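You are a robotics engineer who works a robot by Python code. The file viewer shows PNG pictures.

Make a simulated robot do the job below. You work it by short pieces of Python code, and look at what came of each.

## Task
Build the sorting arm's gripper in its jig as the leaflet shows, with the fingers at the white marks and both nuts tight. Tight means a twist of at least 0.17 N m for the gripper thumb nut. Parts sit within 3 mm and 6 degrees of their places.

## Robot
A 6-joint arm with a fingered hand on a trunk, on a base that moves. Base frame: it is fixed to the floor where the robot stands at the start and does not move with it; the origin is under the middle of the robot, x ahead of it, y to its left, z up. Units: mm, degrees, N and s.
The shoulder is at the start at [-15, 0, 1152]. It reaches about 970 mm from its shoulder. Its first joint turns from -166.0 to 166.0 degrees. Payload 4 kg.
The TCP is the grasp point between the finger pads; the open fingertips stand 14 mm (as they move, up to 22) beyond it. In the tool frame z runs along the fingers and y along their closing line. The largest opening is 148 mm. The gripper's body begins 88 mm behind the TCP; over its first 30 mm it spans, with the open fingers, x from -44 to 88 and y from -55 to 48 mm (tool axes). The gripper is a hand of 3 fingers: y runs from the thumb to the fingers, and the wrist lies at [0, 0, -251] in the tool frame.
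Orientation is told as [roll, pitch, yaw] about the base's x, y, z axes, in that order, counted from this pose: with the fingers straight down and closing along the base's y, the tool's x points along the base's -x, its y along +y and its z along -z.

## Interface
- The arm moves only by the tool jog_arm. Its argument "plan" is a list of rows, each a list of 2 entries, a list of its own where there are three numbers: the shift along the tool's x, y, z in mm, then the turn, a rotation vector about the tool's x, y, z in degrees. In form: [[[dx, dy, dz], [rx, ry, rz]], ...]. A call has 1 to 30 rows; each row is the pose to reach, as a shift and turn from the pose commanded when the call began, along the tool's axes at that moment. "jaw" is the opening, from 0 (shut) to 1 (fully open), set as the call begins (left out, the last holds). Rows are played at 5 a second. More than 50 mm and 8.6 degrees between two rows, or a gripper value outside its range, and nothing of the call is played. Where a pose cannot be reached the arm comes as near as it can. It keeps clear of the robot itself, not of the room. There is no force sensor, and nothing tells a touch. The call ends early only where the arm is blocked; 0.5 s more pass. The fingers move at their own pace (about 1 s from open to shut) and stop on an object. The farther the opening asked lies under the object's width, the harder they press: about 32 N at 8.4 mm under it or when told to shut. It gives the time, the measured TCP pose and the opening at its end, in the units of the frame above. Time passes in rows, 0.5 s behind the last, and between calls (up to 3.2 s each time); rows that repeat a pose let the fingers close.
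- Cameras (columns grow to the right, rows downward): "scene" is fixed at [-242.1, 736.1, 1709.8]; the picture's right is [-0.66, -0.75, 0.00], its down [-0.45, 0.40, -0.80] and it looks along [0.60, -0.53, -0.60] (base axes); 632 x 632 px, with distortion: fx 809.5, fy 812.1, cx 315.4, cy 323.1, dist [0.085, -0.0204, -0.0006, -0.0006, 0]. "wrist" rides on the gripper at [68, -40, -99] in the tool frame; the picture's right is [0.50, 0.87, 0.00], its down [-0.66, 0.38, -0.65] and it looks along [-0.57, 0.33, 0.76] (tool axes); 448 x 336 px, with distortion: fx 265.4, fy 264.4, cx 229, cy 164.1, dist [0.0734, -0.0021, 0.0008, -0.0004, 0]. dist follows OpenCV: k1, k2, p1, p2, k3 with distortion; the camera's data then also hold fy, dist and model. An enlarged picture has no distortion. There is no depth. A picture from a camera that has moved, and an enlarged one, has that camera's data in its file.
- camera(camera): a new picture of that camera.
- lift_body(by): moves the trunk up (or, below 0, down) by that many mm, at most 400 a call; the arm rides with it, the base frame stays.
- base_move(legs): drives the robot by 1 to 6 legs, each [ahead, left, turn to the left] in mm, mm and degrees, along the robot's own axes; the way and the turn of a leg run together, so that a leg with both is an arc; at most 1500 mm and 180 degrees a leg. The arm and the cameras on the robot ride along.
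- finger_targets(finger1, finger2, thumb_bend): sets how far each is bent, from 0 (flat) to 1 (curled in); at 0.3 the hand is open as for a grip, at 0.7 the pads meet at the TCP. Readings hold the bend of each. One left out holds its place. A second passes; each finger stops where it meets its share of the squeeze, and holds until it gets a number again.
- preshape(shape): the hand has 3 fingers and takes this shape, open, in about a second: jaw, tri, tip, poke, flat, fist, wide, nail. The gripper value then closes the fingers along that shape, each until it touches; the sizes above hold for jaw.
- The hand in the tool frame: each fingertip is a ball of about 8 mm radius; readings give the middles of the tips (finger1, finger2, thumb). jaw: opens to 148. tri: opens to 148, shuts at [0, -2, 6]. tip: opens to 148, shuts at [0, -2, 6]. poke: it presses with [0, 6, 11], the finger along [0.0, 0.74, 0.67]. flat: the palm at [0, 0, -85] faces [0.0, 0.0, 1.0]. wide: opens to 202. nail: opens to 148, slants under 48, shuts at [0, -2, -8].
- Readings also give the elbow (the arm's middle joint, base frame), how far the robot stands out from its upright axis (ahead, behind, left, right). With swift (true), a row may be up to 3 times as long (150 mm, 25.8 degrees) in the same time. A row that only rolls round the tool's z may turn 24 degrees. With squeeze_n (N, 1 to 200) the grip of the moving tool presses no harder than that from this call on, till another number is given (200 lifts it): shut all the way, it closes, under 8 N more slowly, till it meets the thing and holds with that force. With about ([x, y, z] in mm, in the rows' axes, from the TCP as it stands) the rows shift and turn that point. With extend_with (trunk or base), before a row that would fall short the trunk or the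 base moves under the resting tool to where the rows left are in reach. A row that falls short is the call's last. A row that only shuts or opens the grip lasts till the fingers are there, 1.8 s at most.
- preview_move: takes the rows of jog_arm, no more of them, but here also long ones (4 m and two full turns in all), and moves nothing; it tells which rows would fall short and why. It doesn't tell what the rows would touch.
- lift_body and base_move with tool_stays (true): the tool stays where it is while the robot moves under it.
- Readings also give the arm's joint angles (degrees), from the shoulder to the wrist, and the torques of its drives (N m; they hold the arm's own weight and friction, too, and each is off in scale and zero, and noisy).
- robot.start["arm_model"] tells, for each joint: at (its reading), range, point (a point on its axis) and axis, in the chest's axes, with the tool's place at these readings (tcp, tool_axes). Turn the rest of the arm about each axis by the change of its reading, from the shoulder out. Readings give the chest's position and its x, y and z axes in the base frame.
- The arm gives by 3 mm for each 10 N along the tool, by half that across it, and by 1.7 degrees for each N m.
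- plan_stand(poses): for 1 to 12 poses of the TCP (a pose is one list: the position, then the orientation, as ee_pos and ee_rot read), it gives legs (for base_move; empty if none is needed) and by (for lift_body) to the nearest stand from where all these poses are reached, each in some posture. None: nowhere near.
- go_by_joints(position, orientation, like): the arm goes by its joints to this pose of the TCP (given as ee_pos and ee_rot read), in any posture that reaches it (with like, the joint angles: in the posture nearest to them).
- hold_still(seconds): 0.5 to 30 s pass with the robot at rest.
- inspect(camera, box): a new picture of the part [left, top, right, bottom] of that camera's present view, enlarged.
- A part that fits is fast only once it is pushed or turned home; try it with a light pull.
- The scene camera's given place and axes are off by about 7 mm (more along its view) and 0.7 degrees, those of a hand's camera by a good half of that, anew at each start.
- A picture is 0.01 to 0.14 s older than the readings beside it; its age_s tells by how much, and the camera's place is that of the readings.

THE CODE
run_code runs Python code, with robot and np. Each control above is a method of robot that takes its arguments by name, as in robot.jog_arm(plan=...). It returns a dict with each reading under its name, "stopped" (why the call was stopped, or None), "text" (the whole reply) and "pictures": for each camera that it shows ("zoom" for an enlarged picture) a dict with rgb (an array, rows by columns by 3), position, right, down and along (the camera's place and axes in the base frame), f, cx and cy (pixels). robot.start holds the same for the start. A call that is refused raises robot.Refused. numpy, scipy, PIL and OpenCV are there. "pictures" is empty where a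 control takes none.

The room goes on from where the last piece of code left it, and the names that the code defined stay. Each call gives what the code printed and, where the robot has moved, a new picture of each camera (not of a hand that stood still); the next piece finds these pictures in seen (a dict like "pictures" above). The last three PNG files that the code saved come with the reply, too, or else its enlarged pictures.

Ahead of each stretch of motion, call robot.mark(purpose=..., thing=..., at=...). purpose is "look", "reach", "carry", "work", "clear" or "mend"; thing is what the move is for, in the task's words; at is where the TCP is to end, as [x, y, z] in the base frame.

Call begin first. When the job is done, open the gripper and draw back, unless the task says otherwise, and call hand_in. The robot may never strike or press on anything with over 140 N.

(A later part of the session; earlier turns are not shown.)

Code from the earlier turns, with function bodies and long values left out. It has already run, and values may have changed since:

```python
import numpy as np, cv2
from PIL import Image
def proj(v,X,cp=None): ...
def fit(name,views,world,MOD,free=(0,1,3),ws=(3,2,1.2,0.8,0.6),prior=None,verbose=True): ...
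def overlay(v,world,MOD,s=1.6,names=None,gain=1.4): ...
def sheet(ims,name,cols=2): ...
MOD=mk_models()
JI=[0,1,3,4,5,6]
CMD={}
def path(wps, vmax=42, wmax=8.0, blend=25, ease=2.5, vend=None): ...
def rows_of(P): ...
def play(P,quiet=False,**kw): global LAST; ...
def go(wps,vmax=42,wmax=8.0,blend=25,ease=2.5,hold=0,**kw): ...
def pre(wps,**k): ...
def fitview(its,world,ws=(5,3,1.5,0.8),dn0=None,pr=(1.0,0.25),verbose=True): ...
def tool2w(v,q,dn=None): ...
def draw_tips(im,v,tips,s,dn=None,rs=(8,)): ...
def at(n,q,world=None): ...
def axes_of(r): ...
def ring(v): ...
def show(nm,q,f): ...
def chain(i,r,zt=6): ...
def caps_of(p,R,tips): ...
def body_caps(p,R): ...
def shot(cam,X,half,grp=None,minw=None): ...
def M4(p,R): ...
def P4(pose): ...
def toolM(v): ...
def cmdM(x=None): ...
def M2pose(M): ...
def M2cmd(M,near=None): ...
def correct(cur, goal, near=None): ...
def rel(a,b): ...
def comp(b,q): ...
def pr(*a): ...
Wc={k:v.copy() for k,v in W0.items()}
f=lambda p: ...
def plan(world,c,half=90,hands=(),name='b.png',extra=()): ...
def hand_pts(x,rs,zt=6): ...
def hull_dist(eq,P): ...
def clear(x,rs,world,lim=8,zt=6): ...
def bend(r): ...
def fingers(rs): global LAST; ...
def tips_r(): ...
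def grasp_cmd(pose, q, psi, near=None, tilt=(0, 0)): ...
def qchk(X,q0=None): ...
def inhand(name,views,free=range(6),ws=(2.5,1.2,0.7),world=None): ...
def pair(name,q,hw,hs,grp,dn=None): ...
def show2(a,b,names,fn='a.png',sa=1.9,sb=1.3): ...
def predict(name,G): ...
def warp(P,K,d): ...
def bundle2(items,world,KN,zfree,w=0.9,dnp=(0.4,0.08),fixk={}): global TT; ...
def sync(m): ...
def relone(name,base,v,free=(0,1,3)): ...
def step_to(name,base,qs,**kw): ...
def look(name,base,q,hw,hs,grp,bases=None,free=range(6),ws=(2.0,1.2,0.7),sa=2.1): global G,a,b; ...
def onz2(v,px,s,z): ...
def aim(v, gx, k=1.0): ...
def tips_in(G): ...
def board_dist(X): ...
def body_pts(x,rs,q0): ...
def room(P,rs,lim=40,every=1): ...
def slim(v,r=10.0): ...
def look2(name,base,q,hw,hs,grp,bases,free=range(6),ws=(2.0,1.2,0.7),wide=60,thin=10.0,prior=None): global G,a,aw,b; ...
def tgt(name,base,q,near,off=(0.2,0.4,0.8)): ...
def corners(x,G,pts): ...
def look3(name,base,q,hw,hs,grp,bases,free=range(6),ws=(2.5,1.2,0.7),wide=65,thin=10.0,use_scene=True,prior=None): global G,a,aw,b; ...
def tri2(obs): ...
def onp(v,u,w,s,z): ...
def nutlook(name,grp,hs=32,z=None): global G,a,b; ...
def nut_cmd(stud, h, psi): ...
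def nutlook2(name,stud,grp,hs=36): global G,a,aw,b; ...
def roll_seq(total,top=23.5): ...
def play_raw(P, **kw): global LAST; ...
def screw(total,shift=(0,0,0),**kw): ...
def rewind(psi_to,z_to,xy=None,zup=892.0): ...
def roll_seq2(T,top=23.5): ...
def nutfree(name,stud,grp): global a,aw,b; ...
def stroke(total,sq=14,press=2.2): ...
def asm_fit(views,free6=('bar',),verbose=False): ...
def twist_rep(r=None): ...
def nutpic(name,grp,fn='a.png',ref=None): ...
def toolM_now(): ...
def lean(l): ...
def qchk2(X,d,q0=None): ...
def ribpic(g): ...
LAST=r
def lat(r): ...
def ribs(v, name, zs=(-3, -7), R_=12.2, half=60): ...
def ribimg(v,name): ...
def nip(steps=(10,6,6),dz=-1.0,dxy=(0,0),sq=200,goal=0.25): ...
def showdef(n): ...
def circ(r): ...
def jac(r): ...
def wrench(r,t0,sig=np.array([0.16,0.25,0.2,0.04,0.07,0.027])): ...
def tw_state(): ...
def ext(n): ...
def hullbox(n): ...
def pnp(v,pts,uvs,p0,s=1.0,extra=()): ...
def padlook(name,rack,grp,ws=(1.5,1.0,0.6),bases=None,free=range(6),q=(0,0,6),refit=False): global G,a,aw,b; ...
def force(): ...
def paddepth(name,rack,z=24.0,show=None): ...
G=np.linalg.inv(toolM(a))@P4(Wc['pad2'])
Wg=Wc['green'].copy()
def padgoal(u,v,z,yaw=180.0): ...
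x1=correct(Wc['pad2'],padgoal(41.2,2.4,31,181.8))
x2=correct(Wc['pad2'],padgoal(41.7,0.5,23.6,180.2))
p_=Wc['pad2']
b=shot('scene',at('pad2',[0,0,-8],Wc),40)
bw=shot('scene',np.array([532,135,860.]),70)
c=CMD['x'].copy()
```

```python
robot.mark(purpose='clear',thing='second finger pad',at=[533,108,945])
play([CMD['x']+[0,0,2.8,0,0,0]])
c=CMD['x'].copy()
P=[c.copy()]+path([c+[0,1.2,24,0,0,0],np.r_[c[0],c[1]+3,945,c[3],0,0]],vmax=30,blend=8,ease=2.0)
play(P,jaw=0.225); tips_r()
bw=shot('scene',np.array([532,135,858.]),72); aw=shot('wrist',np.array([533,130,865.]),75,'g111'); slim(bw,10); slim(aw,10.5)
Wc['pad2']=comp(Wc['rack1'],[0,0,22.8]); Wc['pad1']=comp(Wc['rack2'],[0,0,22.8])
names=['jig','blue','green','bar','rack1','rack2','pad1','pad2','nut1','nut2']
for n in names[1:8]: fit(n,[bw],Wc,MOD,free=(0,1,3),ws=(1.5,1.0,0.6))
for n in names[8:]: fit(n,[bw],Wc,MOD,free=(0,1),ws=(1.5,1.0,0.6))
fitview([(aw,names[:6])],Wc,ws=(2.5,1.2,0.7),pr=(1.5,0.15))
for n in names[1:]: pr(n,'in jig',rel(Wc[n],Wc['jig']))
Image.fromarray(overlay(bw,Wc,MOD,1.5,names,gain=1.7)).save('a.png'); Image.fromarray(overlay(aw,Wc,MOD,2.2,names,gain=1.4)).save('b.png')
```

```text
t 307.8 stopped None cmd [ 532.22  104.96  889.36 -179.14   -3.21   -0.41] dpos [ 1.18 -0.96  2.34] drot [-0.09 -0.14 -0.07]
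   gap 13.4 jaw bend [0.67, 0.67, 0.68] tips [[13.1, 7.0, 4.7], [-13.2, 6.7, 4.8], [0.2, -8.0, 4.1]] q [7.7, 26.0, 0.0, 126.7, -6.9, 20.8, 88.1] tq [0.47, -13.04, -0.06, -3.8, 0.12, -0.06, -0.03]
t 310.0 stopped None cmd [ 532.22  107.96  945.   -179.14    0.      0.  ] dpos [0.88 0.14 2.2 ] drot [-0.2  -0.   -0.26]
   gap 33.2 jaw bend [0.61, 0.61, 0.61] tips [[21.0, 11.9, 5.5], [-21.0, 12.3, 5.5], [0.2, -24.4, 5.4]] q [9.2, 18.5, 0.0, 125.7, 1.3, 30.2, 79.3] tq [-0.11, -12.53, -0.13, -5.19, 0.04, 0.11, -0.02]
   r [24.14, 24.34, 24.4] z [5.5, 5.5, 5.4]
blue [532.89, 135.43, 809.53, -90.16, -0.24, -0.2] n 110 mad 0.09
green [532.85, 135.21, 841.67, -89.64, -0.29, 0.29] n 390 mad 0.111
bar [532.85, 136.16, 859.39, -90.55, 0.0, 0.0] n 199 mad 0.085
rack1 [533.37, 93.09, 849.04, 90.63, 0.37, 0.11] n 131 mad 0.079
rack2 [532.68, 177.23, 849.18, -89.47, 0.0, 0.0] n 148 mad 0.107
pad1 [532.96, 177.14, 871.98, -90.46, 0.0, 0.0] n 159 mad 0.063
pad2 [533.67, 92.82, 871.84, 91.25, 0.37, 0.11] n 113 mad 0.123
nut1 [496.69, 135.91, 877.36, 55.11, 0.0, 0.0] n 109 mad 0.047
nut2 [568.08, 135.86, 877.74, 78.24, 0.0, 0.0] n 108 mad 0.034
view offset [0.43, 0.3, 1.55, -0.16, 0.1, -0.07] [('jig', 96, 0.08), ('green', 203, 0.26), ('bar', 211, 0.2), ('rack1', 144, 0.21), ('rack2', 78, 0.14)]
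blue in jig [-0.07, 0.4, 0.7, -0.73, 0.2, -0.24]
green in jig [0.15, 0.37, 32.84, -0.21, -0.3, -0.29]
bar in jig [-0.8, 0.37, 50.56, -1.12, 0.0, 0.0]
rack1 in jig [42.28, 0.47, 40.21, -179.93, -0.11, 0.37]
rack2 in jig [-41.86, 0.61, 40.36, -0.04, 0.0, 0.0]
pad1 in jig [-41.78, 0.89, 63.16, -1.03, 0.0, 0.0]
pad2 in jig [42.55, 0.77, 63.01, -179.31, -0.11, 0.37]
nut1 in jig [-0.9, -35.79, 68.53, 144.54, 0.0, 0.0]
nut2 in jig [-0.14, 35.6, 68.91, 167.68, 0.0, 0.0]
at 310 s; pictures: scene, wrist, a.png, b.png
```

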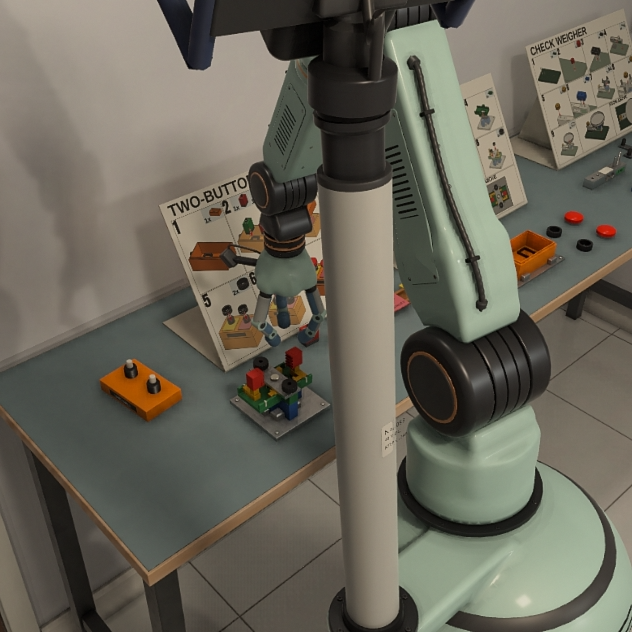

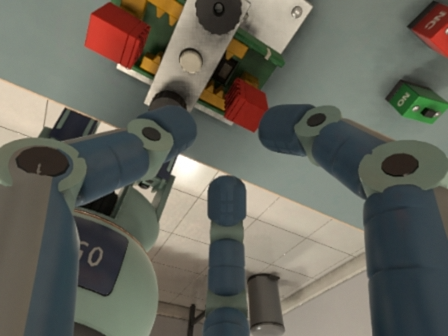

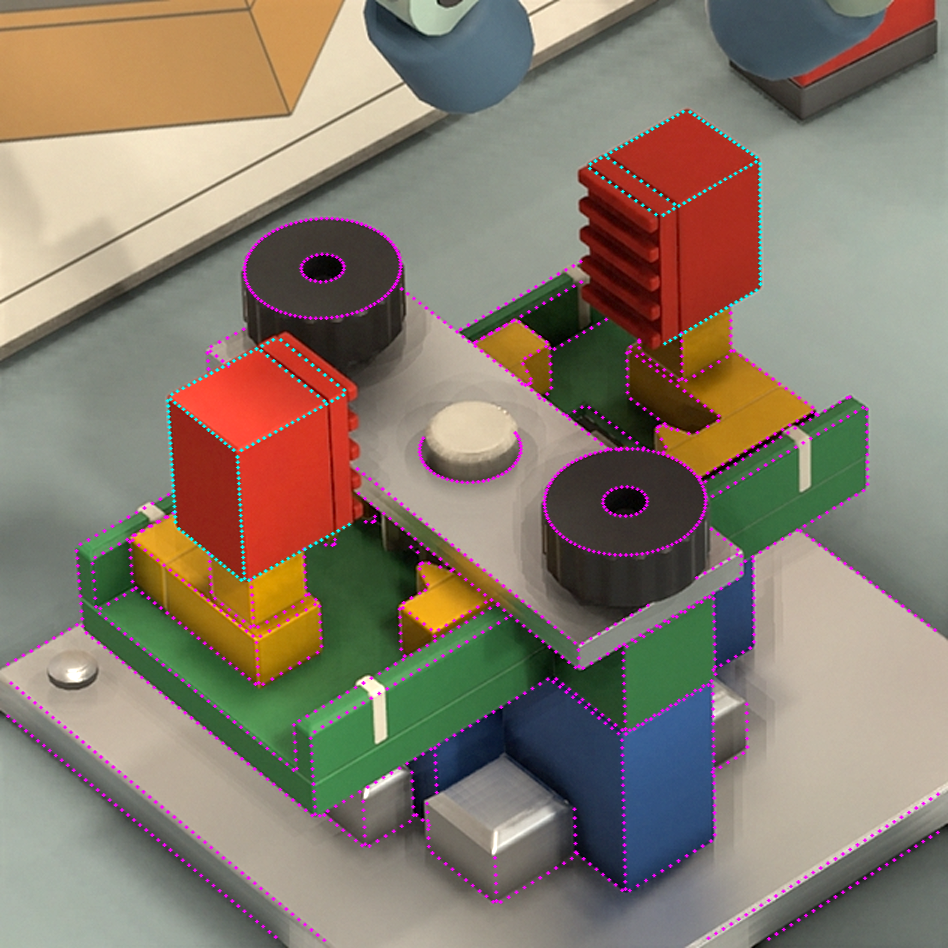

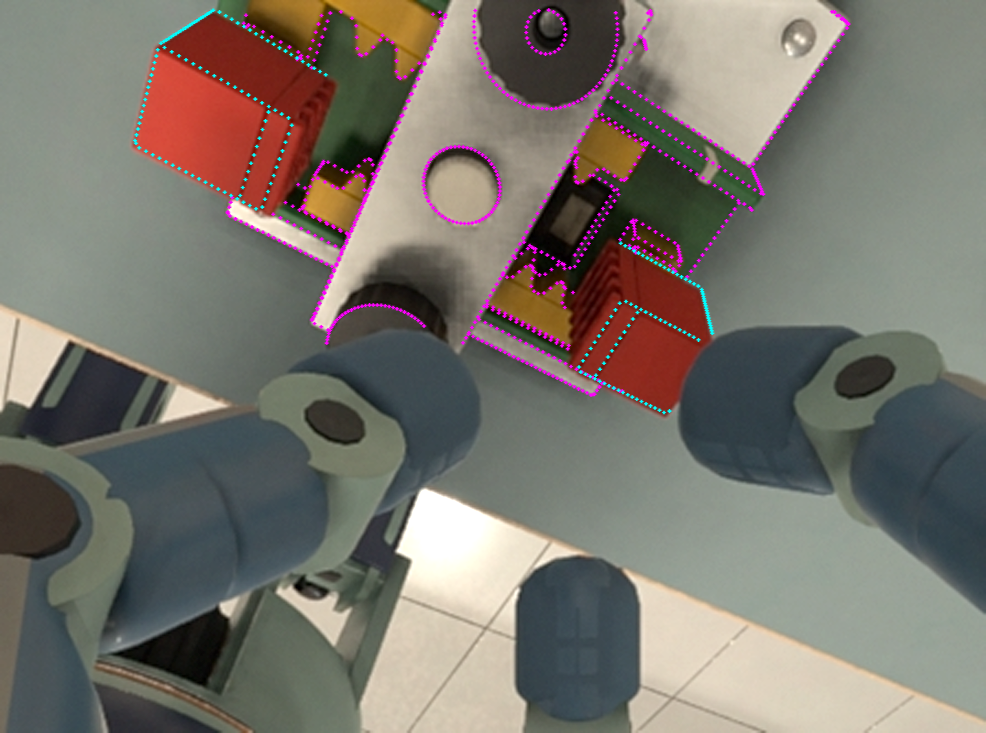

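```python
end=[495,110,1030,-179.14,0,0]
pre([end],vmax=40)
robot.mark(purpose='clear',thing="sorting arm's gripper",at=end[:3])
go([end],vmax=40,blend=0,jaw=0.7)
bw=shot('scene',np.array([532,135,858.]),72)
im=overlay(bw,Wc,MOD,1.5,[],gain=1.7)
for n in ('rack1','rack2'):
    u=rel(Wc[n],Wc['green'])[0]; pr(n,'u',u)
    X=np.array([at('green',[u,v,17.0],Wc) for v in np.r_[np.linspace(-34,-18,9),np.linspace(18,34,9)]]); uv,_=proj(bw,X)
    for q in uv: cv2.circle(im,tuple(int(round((x+.5)*1.5-.5)) for x in q),1,(255,0,255),-1)
Image.fromarray(im).save('a.png')
s0=robot.start['pictures']['scene']['rgb']; s1=robot.camera(camera='scene')['pictures']['scene']['rgb']
sheet([cv2.resize(x,None,fx=1.5,fy=1.5,interpolation=cv2.INTER_CUBIC) for x in (s0,s1)],'b.png')
```

```text
5 rows; every row is in reach
fingertips at the last pose, as now bent (base frame): [[516.0, 99.0, 1027.0], [474.0, 99.0, 1026.0], [495.0, 135.0, 1025.0]]
t 311.4 stopped None cmd [ 495.    110.   1030.   -179.14    0.      0.  ] dpos [-0.2  1.2  2.1] drot [-0.2  -0.   -0.26]
   gap 99.9 jaw bend [0.42, 0.42, 0.44] tips [[52.3, 29.7, 5.8], [-51.8, 30.2, 6.0], [0.3, -59.2, 6.6]] q [9.9, 3.6, 0.0, 128.8, 1.1, 41.9, 78.9] tq [-0.13, -9.29, 0.09, -6.06, 0.01, 0.13, 0.02]
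rack1 u 42.1594970353692
rack2 u -41.974596451699696
at 311 s; pictures: scene, wrist, a.png, b.png
```

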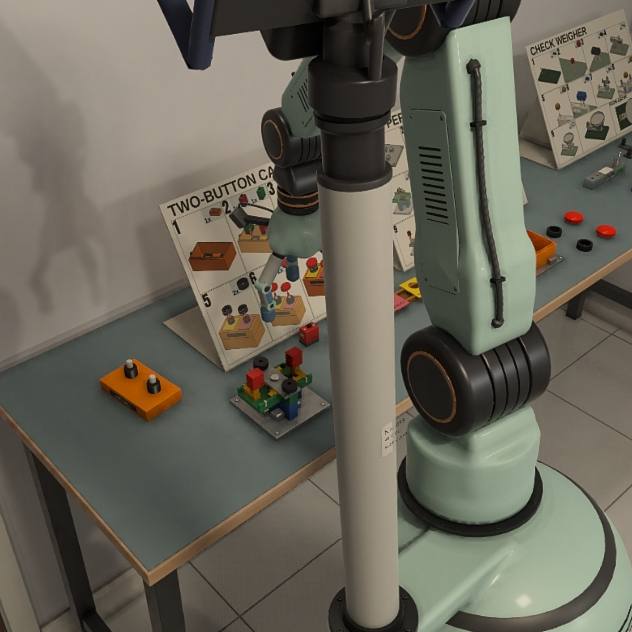

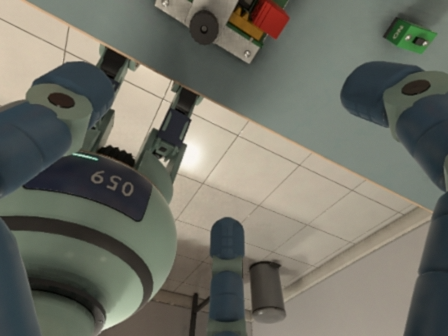

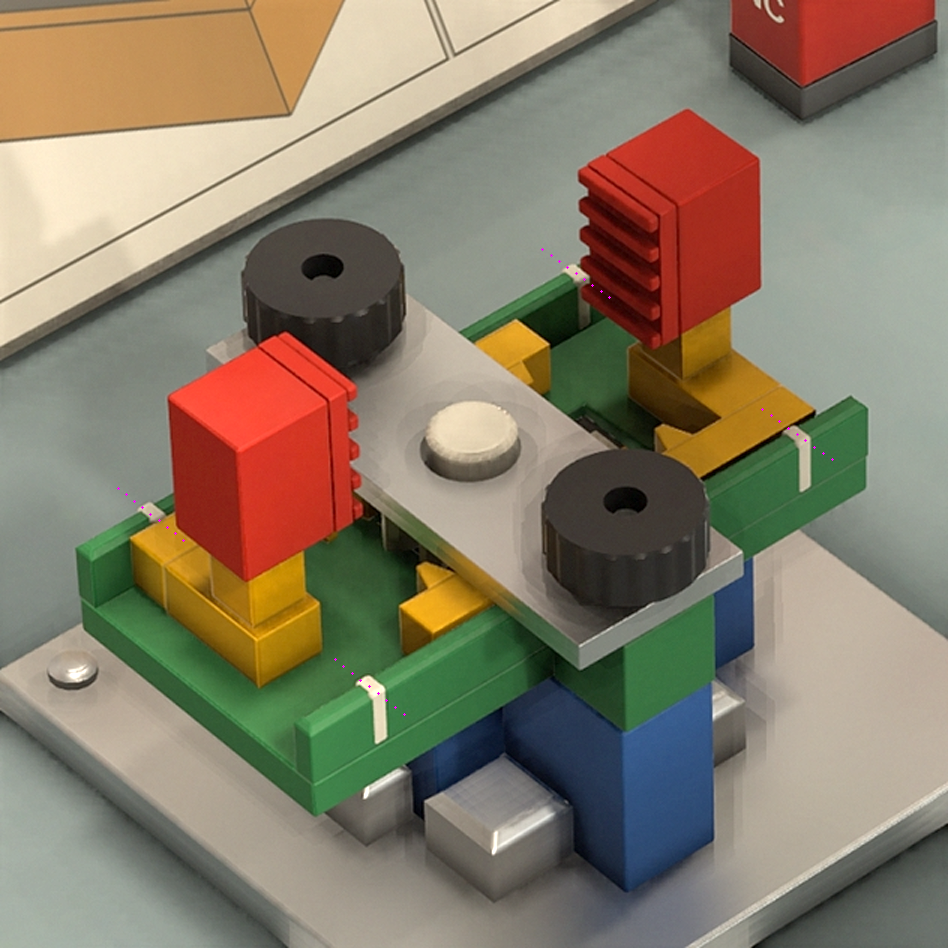

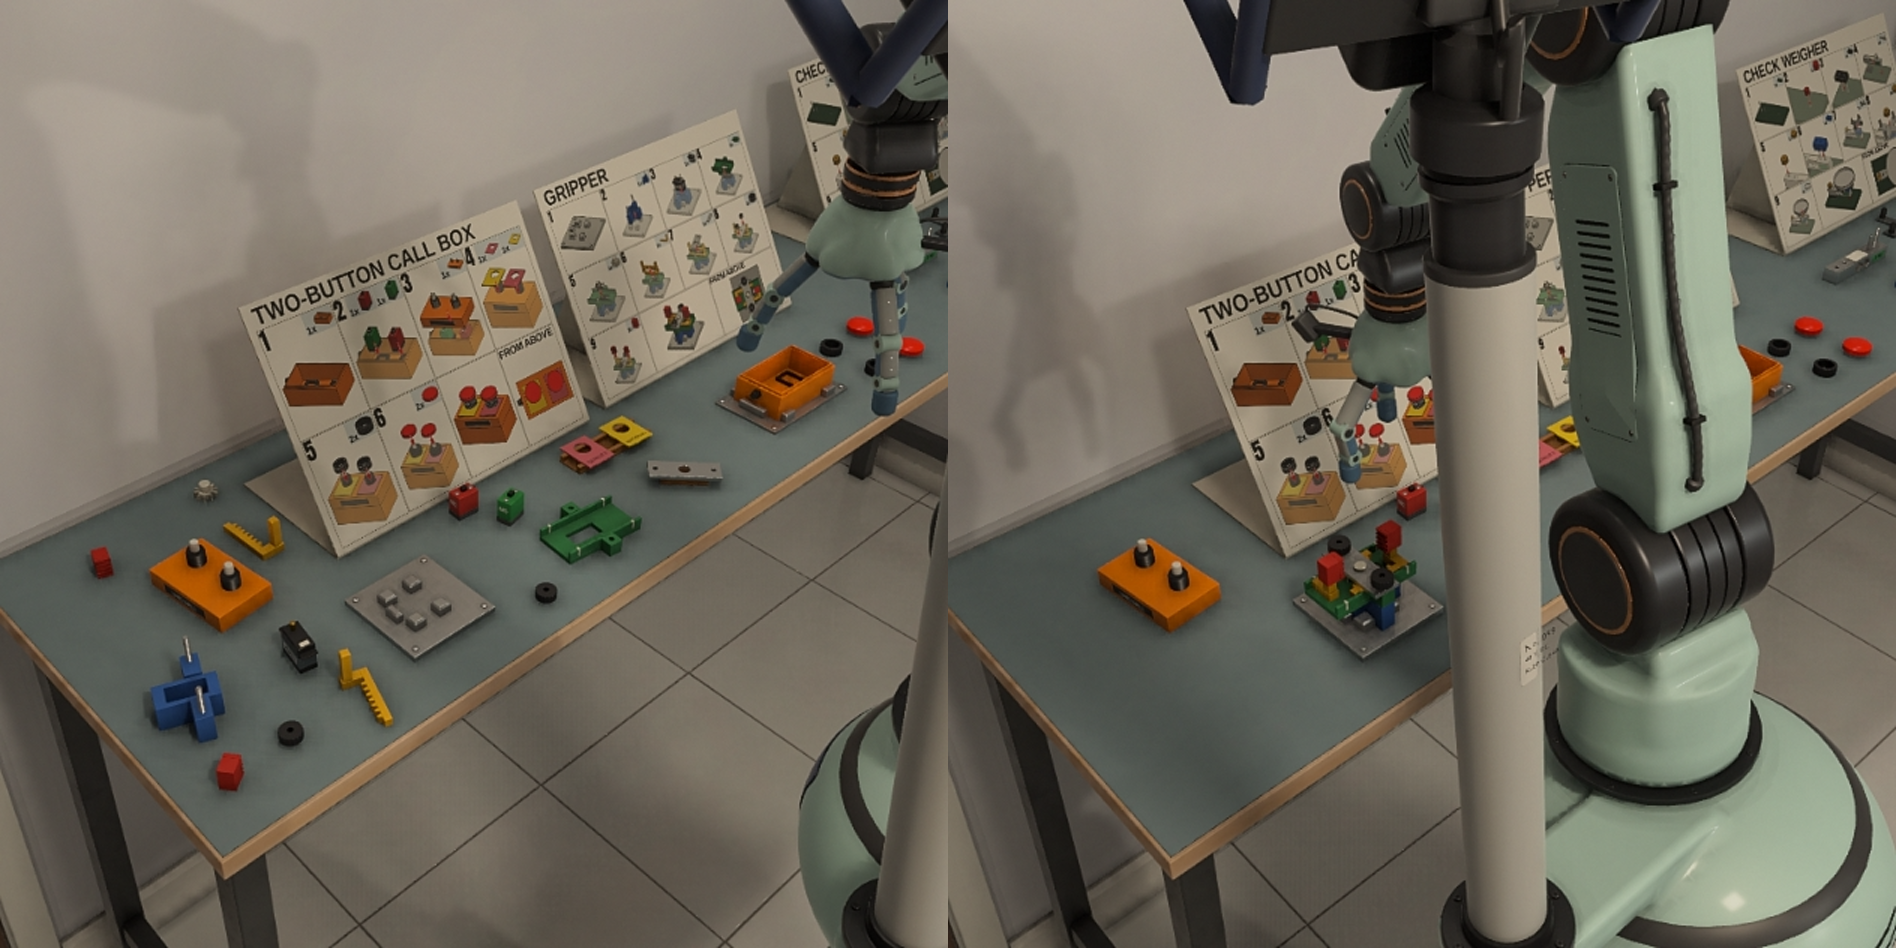

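```python
bz=shot('scene',np.array([532,135,868.]),48); w_=dict(Wc)
w_['pinion']=Wc['pinion'].copy(); w_['pinion'][:2]=[532.9,135.6]
im=overlay(bz,w_,MOD,1.7,['pinion','nut1','nut2','bar','pad1','pad2'],gain=1.6)
for z,col in ((867.5,(0,255,0)),):
    th=np.linspace(0,2*np.pi,40); uv,_=proj(bz,np.c_[532.9+6.2*np.cos(th),135.6+6.2*np.sin(th),np.full(40,z)])
    for q in uv: cv2.circle(im,tuple(int(round((x+.5)*1.7-.5)) for x in q),1,col,-1)
Image.fromarray(im).save('a.png')
for n,r_ in (('pad1','rack2'),('pad2','rack1')):
    w_[n]=comp(Wc[r_],[0,0,22.8]); fit(n,[bz],w_,MOD,free=(0,1,2,3),ws=(1.5,1.0,0.6),prior=[0.3,0.3,50,3,1,1],verbose=False); pr(n,'on post',rel(w_[n],Wc[r_]))
```

```text
pad1 on post [-0.09, 0.06, 23.12, -0.98, 0.0, 0.0]
pad2 on post [0.08, -0.04, 23.08, 0.3, 0.0, 0.0]
at 311 s; pictures: a.png
```

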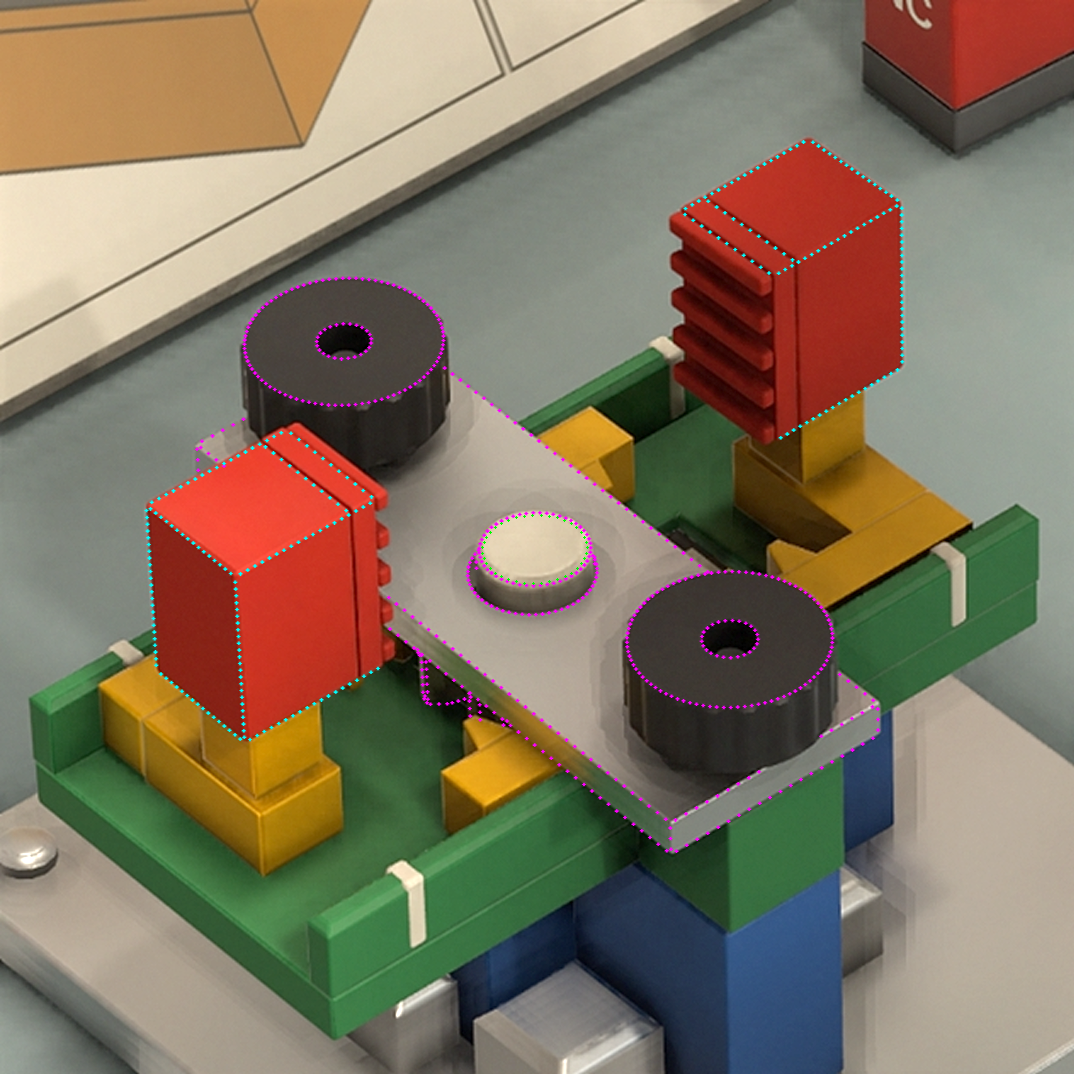

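Request:
hand_in()

```text
Handed in.
```

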